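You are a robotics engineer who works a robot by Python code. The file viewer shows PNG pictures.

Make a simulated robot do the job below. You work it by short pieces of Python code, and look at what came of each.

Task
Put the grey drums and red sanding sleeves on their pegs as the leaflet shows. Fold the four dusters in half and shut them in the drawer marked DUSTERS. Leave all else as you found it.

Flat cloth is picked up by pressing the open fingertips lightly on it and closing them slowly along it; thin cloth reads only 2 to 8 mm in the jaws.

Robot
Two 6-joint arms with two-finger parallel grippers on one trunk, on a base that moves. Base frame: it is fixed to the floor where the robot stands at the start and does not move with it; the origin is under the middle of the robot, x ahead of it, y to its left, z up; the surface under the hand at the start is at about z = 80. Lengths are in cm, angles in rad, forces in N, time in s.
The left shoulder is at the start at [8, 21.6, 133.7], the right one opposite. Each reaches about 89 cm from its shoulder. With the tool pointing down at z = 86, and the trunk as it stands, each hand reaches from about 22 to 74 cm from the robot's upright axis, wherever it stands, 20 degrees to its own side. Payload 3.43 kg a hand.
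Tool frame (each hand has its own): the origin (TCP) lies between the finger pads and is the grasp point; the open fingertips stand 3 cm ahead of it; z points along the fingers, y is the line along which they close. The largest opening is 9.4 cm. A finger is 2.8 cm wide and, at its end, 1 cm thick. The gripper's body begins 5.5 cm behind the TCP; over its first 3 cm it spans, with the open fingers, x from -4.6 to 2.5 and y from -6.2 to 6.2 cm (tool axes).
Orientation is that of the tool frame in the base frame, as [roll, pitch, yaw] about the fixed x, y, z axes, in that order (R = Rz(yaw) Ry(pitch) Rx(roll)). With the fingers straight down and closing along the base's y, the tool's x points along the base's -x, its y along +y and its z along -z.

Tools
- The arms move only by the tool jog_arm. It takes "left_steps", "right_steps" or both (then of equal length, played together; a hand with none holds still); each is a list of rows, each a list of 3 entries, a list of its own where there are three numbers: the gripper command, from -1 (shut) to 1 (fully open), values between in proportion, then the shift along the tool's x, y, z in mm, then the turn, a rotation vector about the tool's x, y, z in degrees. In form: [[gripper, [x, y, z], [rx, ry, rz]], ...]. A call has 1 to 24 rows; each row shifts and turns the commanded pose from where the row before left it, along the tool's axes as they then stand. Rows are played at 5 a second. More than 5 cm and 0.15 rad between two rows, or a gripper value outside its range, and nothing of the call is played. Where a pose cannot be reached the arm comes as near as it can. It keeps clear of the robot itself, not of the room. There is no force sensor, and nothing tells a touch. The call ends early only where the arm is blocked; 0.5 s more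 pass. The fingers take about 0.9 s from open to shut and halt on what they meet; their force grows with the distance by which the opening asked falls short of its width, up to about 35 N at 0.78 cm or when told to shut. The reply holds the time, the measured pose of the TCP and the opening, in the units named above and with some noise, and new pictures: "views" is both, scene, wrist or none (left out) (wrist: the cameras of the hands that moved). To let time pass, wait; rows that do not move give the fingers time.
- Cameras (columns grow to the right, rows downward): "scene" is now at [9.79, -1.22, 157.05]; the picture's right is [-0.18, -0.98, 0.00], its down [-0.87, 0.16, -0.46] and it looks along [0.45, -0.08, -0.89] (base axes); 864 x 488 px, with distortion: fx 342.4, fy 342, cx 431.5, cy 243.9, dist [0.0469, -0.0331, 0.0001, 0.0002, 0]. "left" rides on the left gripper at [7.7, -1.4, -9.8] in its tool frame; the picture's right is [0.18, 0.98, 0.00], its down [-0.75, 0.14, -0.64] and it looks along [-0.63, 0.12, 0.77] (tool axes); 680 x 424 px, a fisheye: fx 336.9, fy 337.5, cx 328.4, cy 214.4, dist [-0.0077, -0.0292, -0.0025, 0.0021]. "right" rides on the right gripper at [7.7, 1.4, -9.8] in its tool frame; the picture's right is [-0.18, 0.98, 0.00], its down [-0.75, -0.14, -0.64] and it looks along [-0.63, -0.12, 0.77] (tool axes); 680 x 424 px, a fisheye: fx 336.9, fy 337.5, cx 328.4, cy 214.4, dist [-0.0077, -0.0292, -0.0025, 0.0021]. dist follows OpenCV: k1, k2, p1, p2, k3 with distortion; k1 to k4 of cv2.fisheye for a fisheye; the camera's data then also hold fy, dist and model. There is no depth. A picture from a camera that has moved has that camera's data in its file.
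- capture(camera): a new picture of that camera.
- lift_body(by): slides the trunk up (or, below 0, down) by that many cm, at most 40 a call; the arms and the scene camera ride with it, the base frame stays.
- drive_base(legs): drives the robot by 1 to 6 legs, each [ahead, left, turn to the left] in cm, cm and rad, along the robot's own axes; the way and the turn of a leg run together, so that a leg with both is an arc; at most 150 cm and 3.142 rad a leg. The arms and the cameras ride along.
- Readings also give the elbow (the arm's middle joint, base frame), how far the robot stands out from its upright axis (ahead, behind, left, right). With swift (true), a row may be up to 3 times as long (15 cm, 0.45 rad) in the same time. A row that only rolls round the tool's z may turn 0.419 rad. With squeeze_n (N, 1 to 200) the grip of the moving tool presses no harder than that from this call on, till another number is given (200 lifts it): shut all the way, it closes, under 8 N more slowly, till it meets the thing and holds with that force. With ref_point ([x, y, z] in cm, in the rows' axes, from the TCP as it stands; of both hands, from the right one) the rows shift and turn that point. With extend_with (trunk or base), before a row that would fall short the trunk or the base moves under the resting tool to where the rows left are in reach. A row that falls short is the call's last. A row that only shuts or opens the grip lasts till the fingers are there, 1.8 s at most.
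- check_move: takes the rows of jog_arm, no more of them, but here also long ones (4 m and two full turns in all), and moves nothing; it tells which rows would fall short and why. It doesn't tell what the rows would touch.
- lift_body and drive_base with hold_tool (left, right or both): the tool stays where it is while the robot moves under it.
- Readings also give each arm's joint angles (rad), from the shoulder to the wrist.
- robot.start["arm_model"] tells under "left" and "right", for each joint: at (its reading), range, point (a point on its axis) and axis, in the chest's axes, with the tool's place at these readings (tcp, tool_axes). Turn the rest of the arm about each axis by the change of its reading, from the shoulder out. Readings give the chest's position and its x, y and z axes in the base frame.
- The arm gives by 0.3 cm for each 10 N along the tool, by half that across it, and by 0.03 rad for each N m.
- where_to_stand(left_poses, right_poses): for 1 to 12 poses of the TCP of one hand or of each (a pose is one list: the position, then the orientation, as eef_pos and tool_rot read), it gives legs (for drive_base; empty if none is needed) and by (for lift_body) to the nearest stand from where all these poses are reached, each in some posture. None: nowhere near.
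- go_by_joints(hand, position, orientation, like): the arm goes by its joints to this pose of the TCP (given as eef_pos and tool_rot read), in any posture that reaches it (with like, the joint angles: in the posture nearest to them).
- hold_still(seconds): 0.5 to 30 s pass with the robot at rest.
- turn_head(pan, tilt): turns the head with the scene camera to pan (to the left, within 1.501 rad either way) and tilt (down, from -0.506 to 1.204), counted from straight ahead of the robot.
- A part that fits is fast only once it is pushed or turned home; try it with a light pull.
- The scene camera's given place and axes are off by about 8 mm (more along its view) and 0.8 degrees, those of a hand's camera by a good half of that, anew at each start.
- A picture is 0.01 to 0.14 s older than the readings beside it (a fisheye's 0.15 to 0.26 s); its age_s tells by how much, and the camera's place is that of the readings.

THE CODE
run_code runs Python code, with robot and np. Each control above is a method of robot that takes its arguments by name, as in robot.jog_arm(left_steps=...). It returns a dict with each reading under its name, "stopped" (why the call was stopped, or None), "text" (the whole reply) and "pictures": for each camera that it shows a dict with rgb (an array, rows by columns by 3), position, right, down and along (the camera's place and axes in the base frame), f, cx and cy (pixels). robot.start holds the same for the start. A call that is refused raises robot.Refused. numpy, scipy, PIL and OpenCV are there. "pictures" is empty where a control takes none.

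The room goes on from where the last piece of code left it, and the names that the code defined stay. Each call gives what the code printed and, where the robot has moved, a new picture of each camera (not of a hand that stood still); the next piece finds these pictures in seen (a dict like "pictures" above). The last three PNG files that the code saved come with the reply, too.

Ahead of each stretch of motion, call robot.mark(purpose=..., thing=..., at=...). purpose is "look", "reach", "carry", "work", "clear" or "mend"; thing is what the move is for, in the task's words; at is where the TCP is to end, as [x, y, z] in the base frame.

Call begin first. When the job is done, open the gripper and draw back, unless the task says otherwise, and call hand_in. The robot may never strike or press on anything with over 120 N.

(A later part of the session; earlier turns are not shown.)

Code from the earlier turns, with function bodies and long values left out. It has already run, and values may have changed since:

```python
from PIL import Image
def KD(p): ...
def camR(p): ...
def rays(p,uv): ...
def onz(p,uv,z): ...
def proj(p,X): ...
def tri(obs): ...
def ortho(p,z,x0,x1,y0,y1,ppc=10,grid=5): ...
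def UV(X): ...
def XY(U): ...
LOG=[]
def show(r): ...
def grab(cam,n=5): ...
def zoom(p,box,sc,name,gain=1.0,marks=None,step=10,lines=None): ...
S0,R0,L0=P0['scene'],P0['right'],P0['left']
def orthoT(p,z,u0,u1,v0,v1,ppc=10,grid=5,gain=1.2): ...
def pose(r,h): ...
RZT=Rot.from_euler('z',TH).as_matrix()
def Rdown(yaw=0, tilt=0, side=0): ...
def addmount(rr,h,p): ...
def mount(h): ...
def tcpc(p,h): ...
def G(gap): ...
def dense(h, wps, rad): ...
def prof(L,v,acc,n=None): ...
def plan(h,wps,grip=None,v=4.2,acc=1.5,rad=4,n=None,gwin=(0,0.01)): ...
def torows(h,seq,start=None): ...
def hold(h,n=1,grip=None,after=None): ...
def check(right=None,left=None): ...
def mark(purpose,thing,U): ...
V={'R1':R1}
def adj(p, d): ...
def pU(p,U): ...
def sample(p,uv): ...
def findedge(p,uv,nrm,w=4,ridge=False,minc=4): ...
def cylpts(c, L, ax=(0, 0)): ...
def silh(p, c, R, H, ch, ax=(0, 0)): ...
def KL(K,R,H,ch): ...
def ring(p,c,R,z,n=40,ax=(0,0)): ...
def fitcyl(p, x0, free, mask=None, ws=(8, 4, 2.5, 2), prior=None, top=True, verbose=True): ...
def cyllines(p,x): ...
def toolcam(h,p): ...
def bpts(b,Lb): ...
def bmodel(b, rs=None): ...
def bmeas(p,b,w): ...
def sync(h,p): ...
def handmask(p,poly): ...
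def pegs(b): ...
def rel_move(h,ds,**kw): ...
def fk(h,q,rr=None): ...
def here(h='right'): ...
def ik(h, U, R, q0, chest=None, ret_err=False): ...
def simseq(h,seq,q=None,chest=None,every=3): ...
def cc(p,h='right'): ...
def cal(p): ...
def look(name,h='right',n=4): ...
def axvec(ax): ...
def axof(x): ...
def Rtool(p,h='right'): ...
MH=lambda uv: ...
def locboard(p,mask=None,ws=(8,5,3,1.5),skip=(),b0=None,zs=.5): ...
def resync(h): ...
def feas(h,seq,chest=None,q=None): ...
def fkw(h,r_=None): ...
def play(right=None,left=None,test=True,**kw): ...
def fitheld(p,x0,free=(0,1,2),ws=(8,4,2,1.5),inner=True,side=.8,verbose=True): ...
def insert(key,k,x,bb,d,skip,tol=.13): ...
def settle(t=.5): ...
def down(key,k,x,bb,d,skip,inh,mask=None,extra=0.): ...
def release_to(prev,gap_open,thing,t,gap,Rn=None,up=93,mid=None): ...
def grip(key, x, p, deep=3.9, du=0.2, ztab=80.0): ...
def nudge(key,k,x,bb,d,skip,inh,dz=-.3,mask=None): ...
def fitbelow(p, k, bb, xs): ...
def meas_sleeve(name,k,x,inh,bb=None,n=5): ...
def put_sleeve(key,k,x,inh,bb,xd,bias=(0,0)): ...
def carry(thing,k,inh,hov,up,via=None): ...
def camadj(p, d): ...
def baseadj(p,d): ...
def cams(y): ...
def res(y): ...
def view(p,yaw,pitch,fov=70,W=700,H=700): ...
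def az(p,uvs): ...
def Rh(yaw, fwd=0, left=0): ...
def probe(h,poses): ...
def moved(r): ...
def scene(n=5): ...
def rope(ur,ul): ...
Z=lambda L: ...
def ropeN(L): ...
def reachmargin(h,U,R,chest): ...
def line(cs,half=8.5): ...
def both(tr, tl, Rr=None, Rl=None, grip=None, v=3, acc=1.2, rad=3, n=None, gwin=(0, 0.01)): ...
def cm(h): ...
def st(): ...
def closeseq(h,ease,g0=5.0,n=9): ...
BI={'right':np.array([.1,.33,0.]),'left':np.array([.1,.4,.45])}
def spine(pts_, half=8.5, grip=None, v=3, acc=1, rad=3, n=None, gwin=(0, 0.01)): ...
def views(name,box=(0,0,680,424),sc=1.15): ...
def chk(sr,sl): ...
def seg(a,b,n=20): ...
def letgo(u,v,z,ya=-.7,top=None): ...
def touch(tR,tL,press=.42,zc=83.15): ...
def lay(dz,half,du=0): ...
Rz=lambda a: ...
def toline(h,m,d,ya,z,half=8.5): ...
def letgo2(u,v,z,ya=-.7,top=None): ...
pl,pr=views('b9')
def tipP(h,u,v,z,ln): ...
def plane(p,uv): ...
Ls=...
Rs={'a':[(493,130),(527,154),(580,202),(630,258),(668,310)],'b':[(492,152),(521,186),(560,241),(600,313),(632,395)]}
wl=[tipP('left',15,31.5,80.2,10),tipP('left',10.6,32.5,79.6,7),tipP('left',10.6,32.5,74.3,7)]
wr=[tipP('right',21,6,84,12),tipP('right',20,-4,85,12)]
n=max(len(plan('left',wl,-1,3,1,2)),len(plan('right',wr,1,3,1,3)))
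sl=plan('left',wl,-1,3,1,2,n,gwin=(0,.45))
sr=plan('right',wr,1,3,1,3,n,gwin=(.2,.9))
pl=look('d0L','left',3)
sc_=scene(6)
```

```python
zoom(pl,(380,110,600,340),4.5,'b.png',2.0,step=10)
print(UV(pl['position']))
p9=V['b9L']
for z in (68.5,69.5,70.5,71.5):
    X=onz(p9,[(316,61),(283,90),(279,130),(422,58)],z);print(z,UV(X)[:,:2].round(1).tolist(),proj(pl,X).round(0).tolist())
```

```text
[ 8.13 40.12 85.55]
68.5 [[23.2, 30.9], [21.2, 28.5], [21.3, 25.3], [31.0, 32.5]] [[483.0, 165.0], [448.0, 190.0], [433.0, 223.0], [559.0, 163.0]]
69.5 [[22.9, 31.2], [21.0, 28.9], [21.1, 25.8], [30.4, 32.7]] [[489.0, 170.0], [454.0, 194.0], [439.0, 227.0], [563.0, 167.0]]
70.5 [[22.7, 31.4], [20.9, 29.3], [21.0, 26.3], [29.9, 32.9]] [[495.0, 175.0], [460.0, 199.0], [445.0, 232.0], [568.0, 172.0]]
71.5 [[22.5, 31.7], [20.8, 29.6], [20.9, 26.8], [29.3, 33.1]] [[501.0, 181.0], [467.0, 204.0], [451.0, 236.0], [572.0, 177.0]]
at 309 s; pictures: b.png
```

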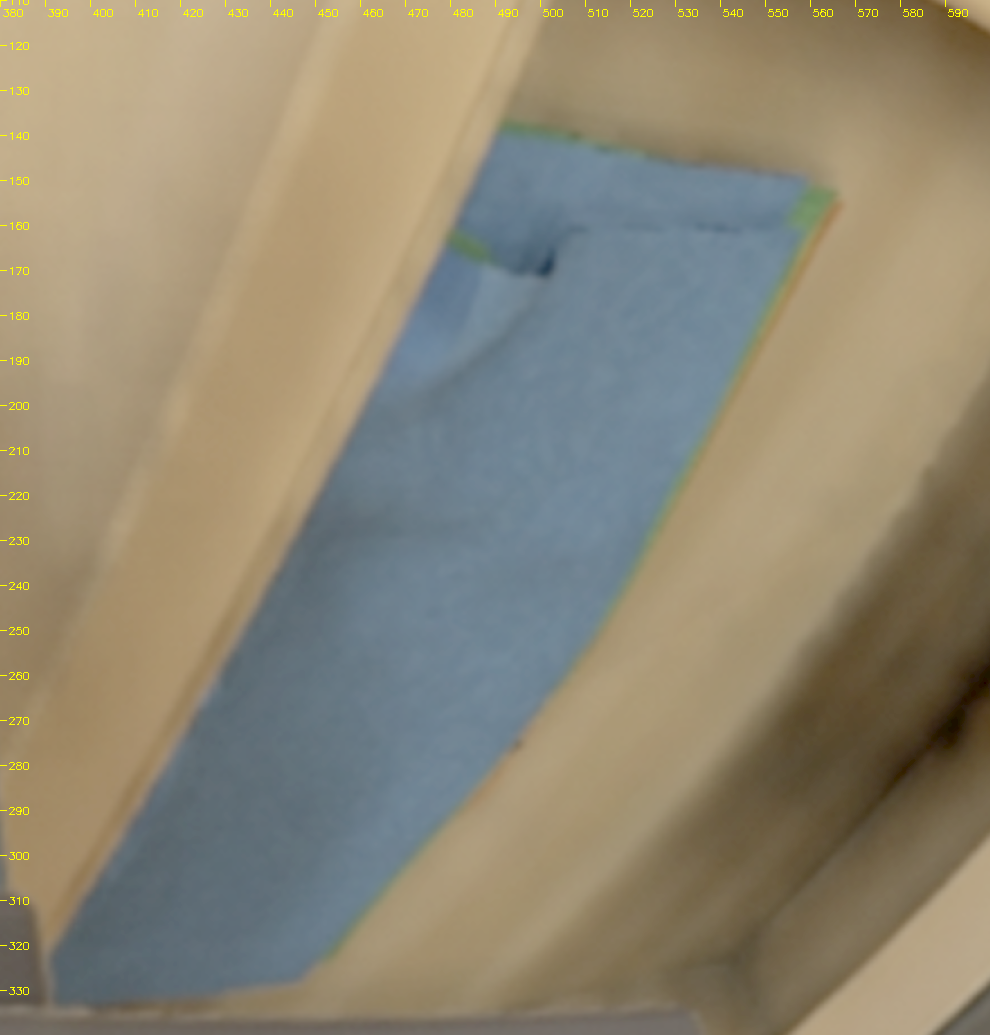

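```python
mark('work','drawer marked DUSTERS',(33.2,32.3,76.5))
sl=plan('left',[tipP('left',33.7,32.25,74.0,35)],None,2.2,.35)
print(len(sl));r=play(None,sl+hold('left',1,after=sl),quiet=True);st()
pl=look('d1L','left',3);pr=look('d1R','right',3)
sc_=scene(6);zoom(sc_,(270,220,510,350),5.5,'c.png',1.6,step=20)
P,R=fkw('left');print('tip',UV(P+3*R[:,2]).round(2))
zoom(pl,(200,0,520,330),3.2,'b.png',1.5,step=20);
```

```text
16
right fk [19.52 -3.91 88.03] err [-0.08  0.49  0.06] gap 9.16 | left fk [31.53 32.28 76.32] err [-0.33  0.43  0.39] gap 0.00
tip [33.22 32.26 73.84]
at 312 s; pictures: scene, left, c.png, b.png
```

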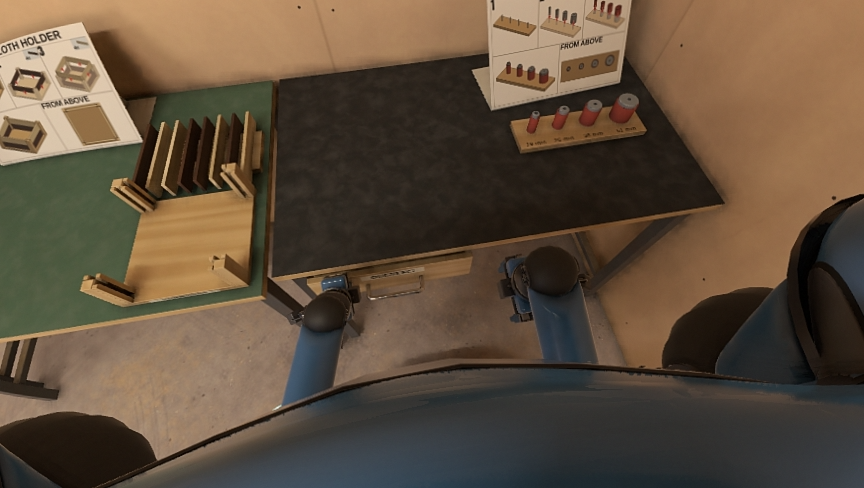

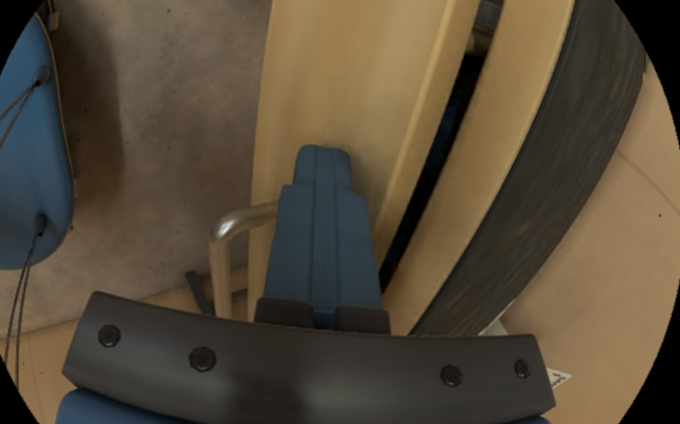

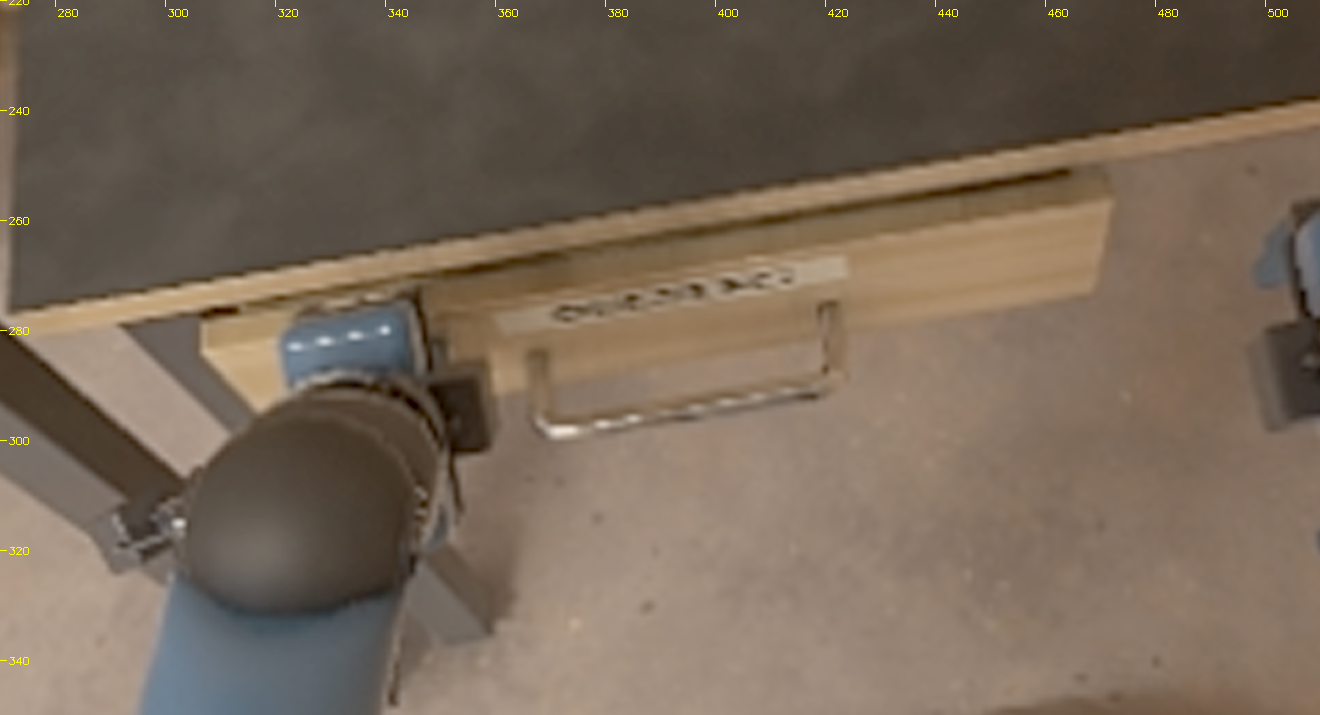

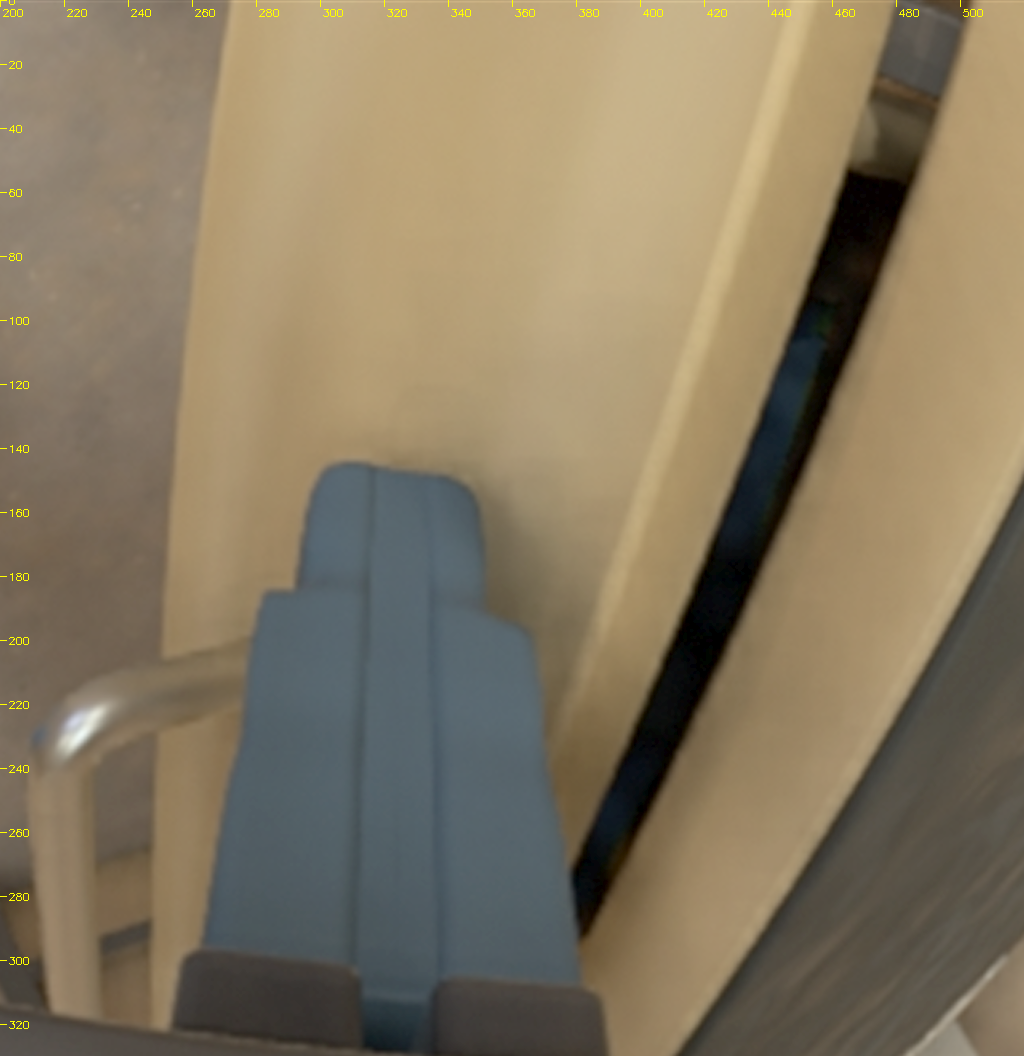

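```python
print('handle now (scene)',UV(onz(sc_,[(375,298),(395,295),(415,292)],70.8)).round(2).tolist())
print('handle now (left)',UV(onz(pl,[(219,270),(222,310)],70.8)).round(2).tolist())
print('panel top front edge',UV(onz(pl,[(446,10),(420,90),(395,175)],77.0)).round(2).tolist())
print('bench lower edge',UV(onz(pl,[(500,10),(470,90),(435,175)],77.3)).round(2).tolist())
print([k for k in V.keys()])
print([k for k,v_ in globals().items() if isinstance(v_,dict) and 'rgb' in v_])
```

```text
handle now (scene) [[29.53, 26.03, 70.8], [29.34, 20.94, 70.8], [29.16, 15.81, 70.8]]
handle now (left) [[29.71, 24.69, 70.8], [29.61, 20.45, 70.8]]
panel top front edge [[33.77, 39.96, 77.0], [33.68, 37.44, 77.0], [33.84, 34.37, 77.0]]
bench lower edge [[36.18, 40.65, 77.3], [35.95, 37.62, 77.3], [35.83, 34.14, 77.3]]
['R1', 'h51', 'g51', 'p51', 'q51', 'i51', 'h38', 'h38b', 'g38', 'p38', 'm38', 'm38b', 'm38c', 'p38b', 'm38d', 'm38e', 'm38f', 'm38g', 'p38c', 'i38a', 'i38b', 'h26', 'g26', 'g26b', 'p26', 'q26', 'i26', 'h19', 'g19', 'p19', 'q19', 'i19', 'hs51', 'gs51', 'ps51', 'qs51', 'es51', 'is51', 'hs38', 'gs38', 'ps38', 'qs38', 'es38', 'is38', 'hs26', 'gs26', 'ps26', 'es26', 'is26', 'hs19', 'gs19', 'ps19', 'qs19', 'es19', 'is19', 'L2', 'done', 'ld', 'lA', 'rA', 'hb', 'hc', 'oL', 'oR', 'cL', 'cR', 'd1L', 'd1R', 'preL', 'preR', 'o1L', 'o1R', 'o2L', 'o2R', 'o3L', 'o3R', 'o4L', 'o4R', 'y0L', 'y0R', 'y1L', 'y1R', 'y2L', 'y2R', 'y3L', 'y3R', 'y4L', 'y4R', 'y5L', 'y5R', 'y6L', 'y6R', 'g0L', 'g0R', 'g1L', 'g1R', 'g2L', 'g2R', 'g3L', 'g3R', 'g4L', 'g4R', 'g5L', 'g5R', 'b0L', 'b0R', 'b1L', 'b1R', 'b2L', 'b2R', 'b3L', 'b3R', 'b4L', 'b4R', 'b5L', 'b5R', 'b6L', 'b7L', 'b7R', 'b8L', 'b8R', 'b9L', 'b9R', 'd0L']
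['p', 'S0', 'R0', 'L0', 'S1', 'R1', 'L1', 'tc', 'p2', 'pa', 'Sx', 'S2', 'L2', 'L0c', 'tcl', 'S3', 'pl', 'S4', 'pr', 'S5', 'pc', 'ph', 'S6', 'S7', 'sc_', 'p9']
at 312 s; pictures: none, as the robot has not moved
```

```python
sl=rel_move('left',[(2.65,-.03,0.1)],v=.7,acc=.35)
r=play(None,sl+hold('left',1,after=sl),quiet=True);st()
pl=look('d2L','left',3)
P,R=fkw('left');print('tip',UV(P+3*R[:,2]).round(2))
sc_=scene(6);zoom(sc_,(270,220,510,350),5.5,'c.png',1.6,step=20)
zoom(pl,(200,0,520,330),3.2,'b.png',1.5,step=20);
```

```text
right fk [19.52 -3.91 88.03] err [-0.08  0.49  0.06] gap 9.16 | left fk [33.95 32.28 76.34] err [-0.56  0.46  0.3 ] gap 0.00
tip [35.62 32.26 73.85]
at 314 s; pictures: scene, left, c.png, b.png
```

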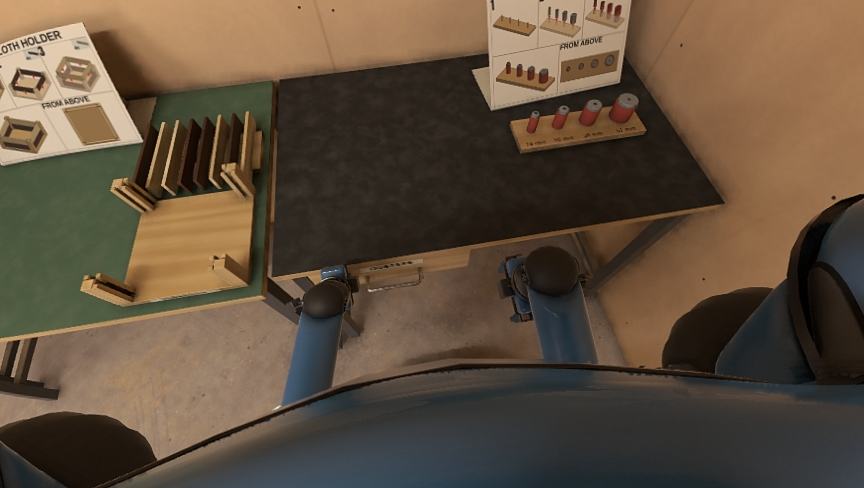

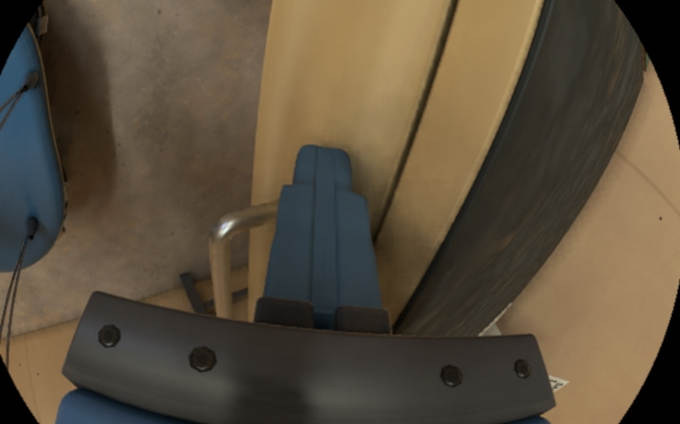

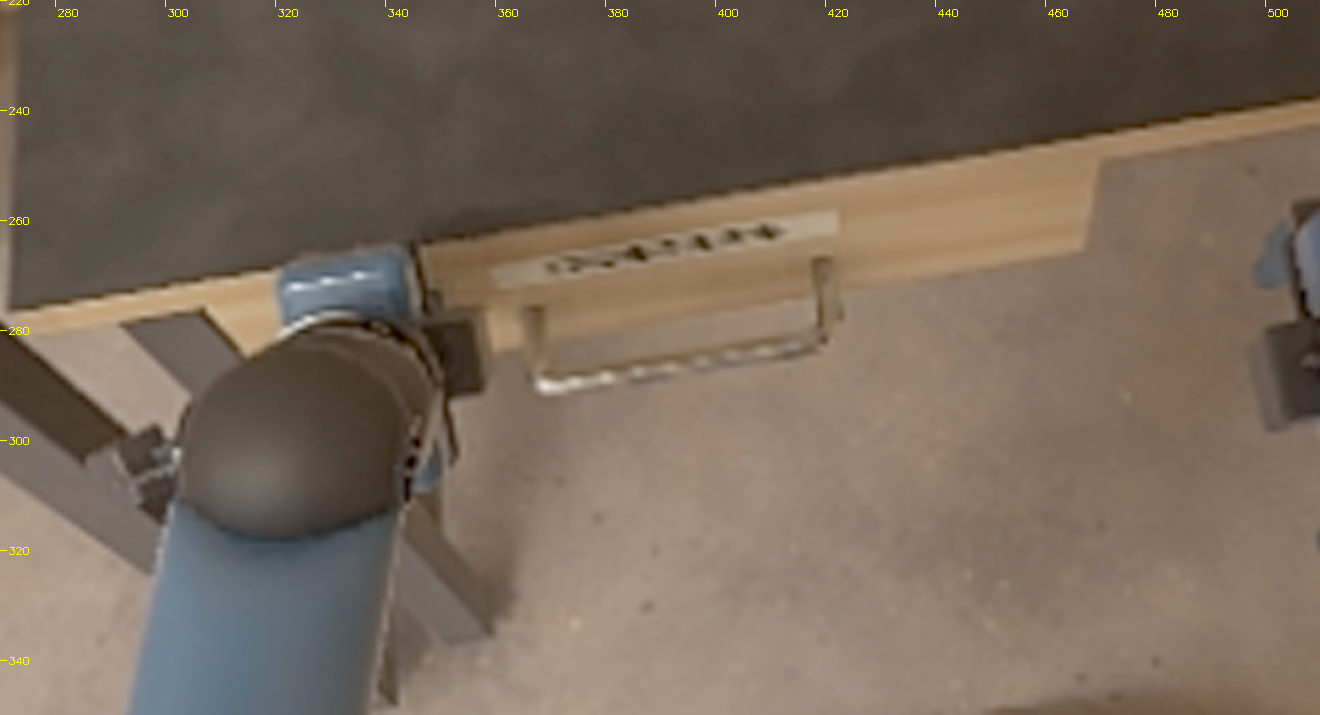

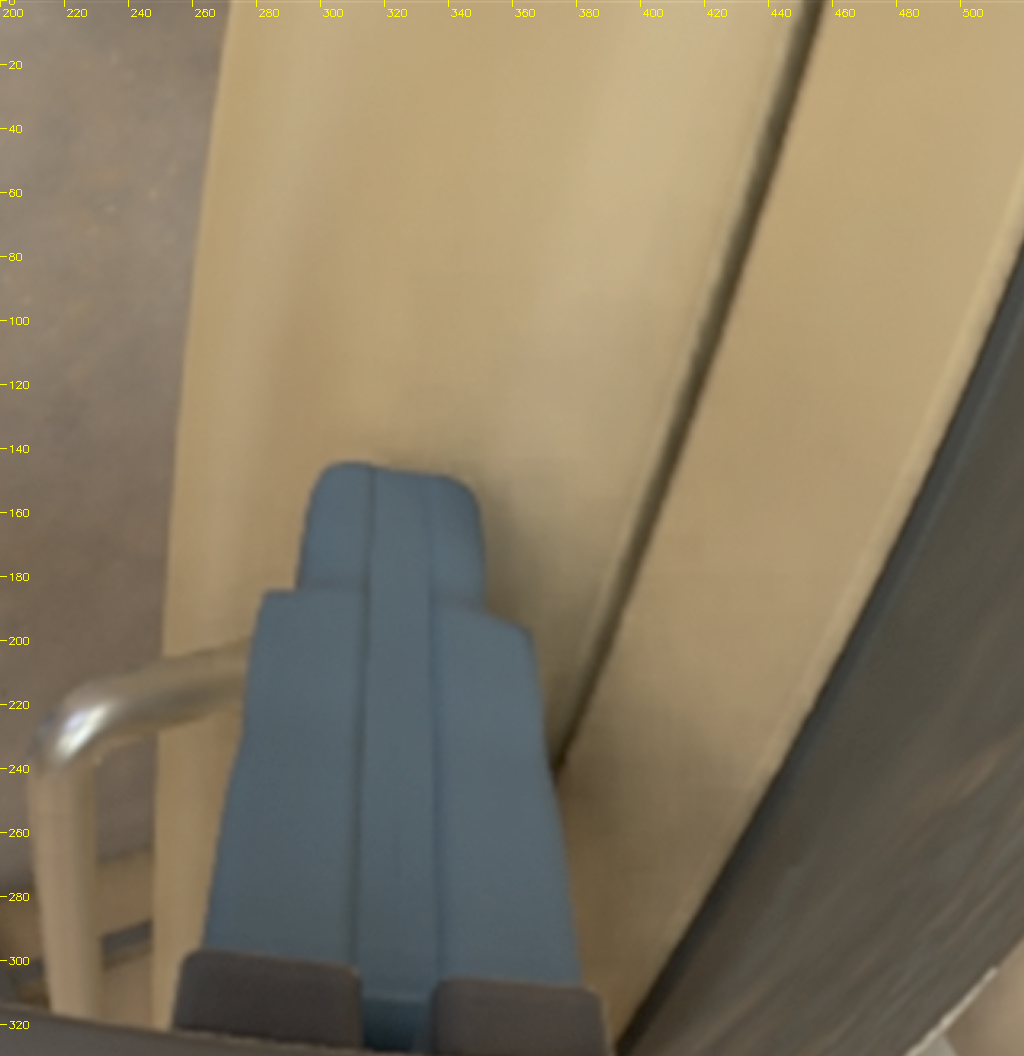

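```python
mark('clear','drawer marked DUSTERS',(19.5,37,88))
sl=plan('left',[tipP('left',28,33.5,76.5,26),tipP('left',20,37,85,12)],1,3.2,.9,4,gwin=(.3,.95))
r=play(None,sl+hold('left',1,after=sl),quiet=True);st()
pl=look('endL','left',4);pr=look('endR','right',4)
sc_=scene(8)
Image.fromarray(np.vstack([zoom(sc_,(270,220,510,320),5,None,1.5,step=20),zoom(sc_,(460,0,700,170),5,None,1.2,step=20)])).save('c.png')
S=S0 if 'rgb' in S0 else None
Image.fromarray(np.vstack([S0['rgb'],sc_['rgb']])).save('b.png')
```

```text
right fk [19.52 -3.91 88.03] err [-0.08  0.49  0.06] gap 9.16 | left fk [19.2  36.92 87.91] err [-0.06  0.33  0.49] gap 9.42
at 316 s; pictures: scene, left, c.png, b.png
```

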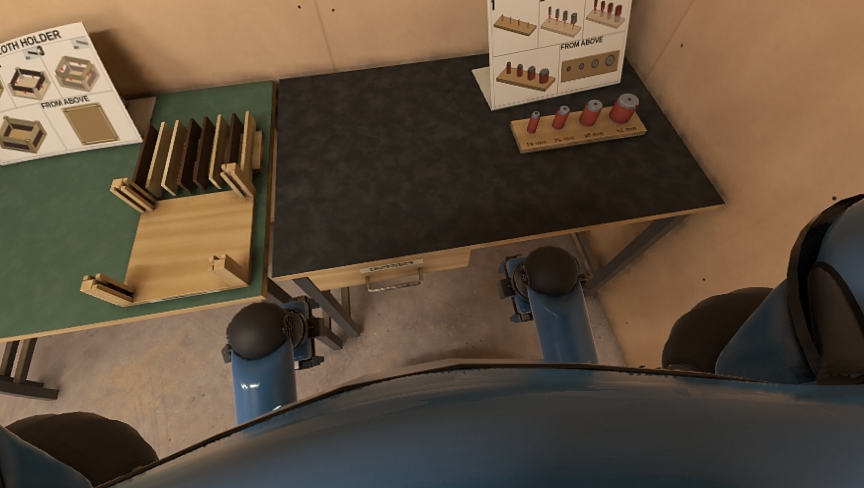

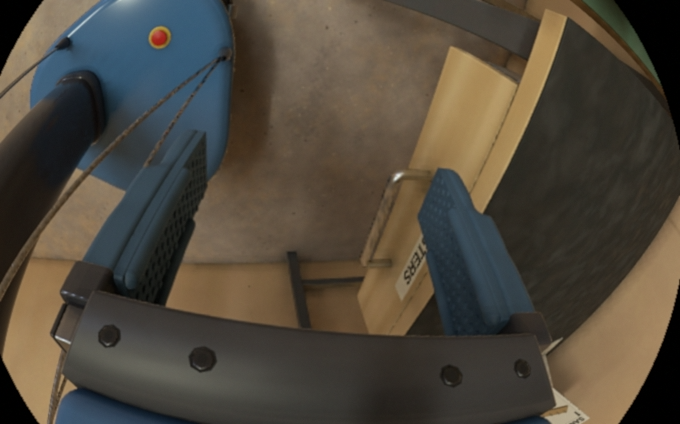

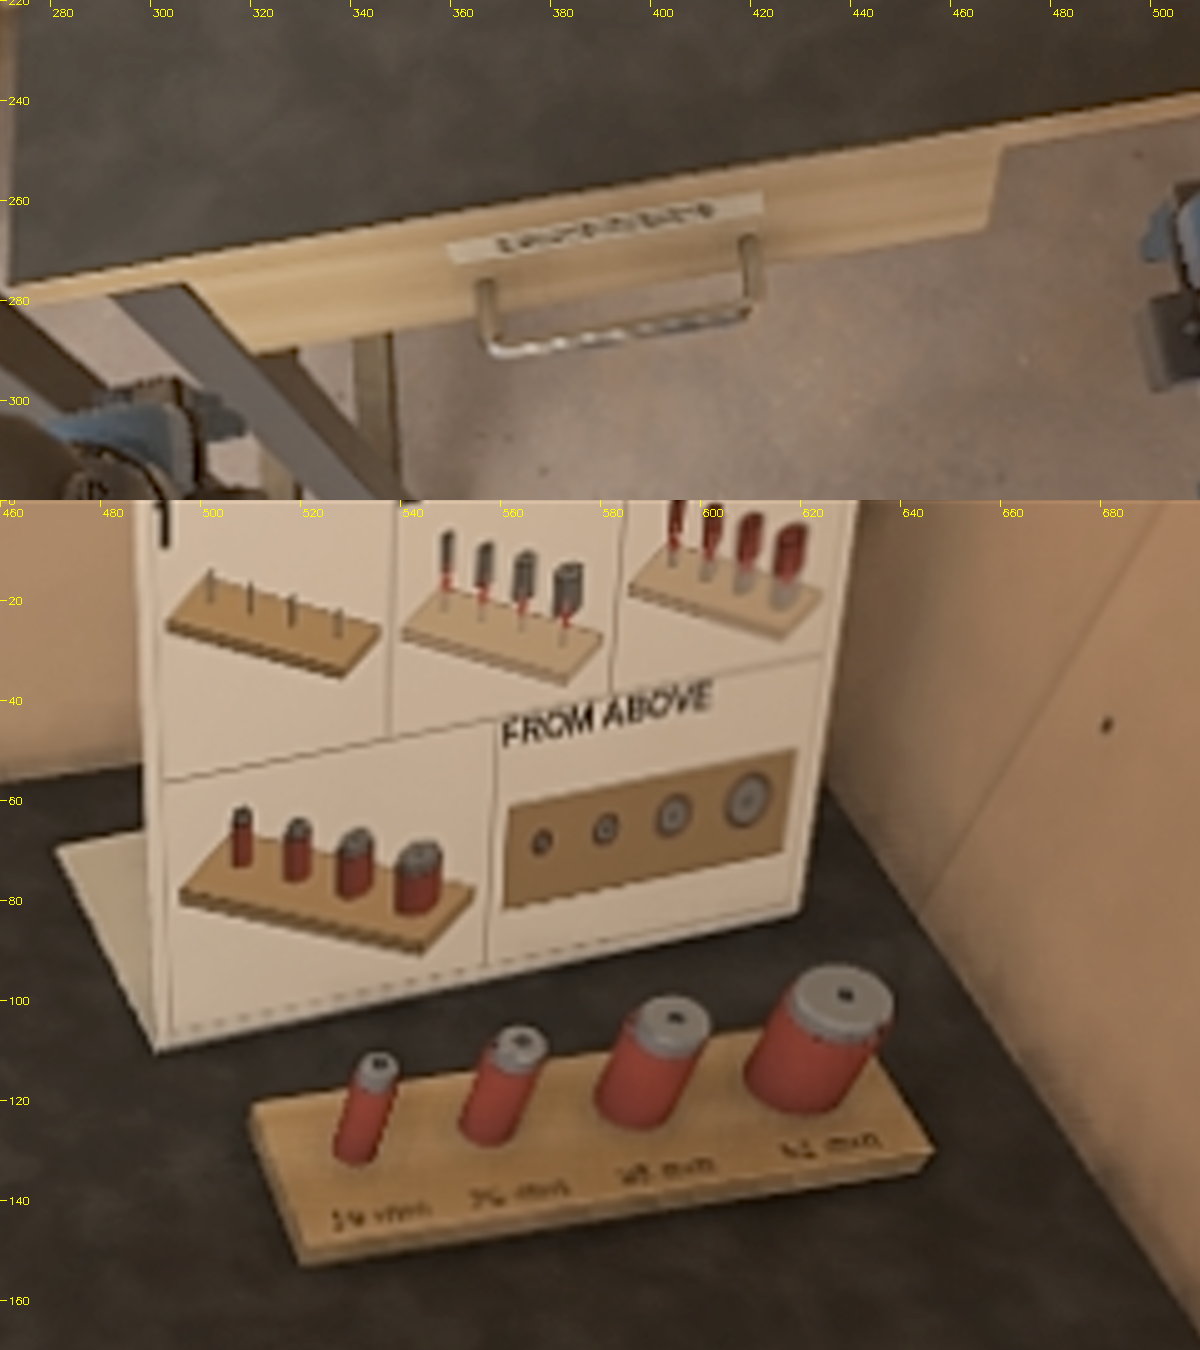

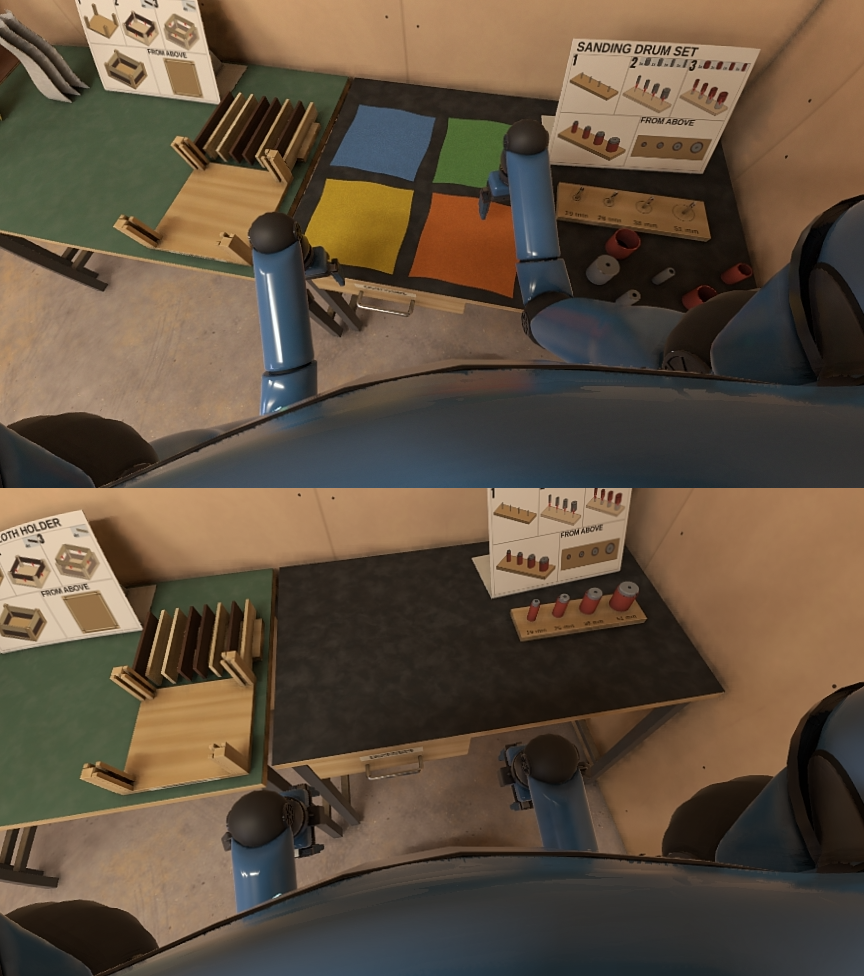

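Request:
hand_in()

```text
Handed in.
```

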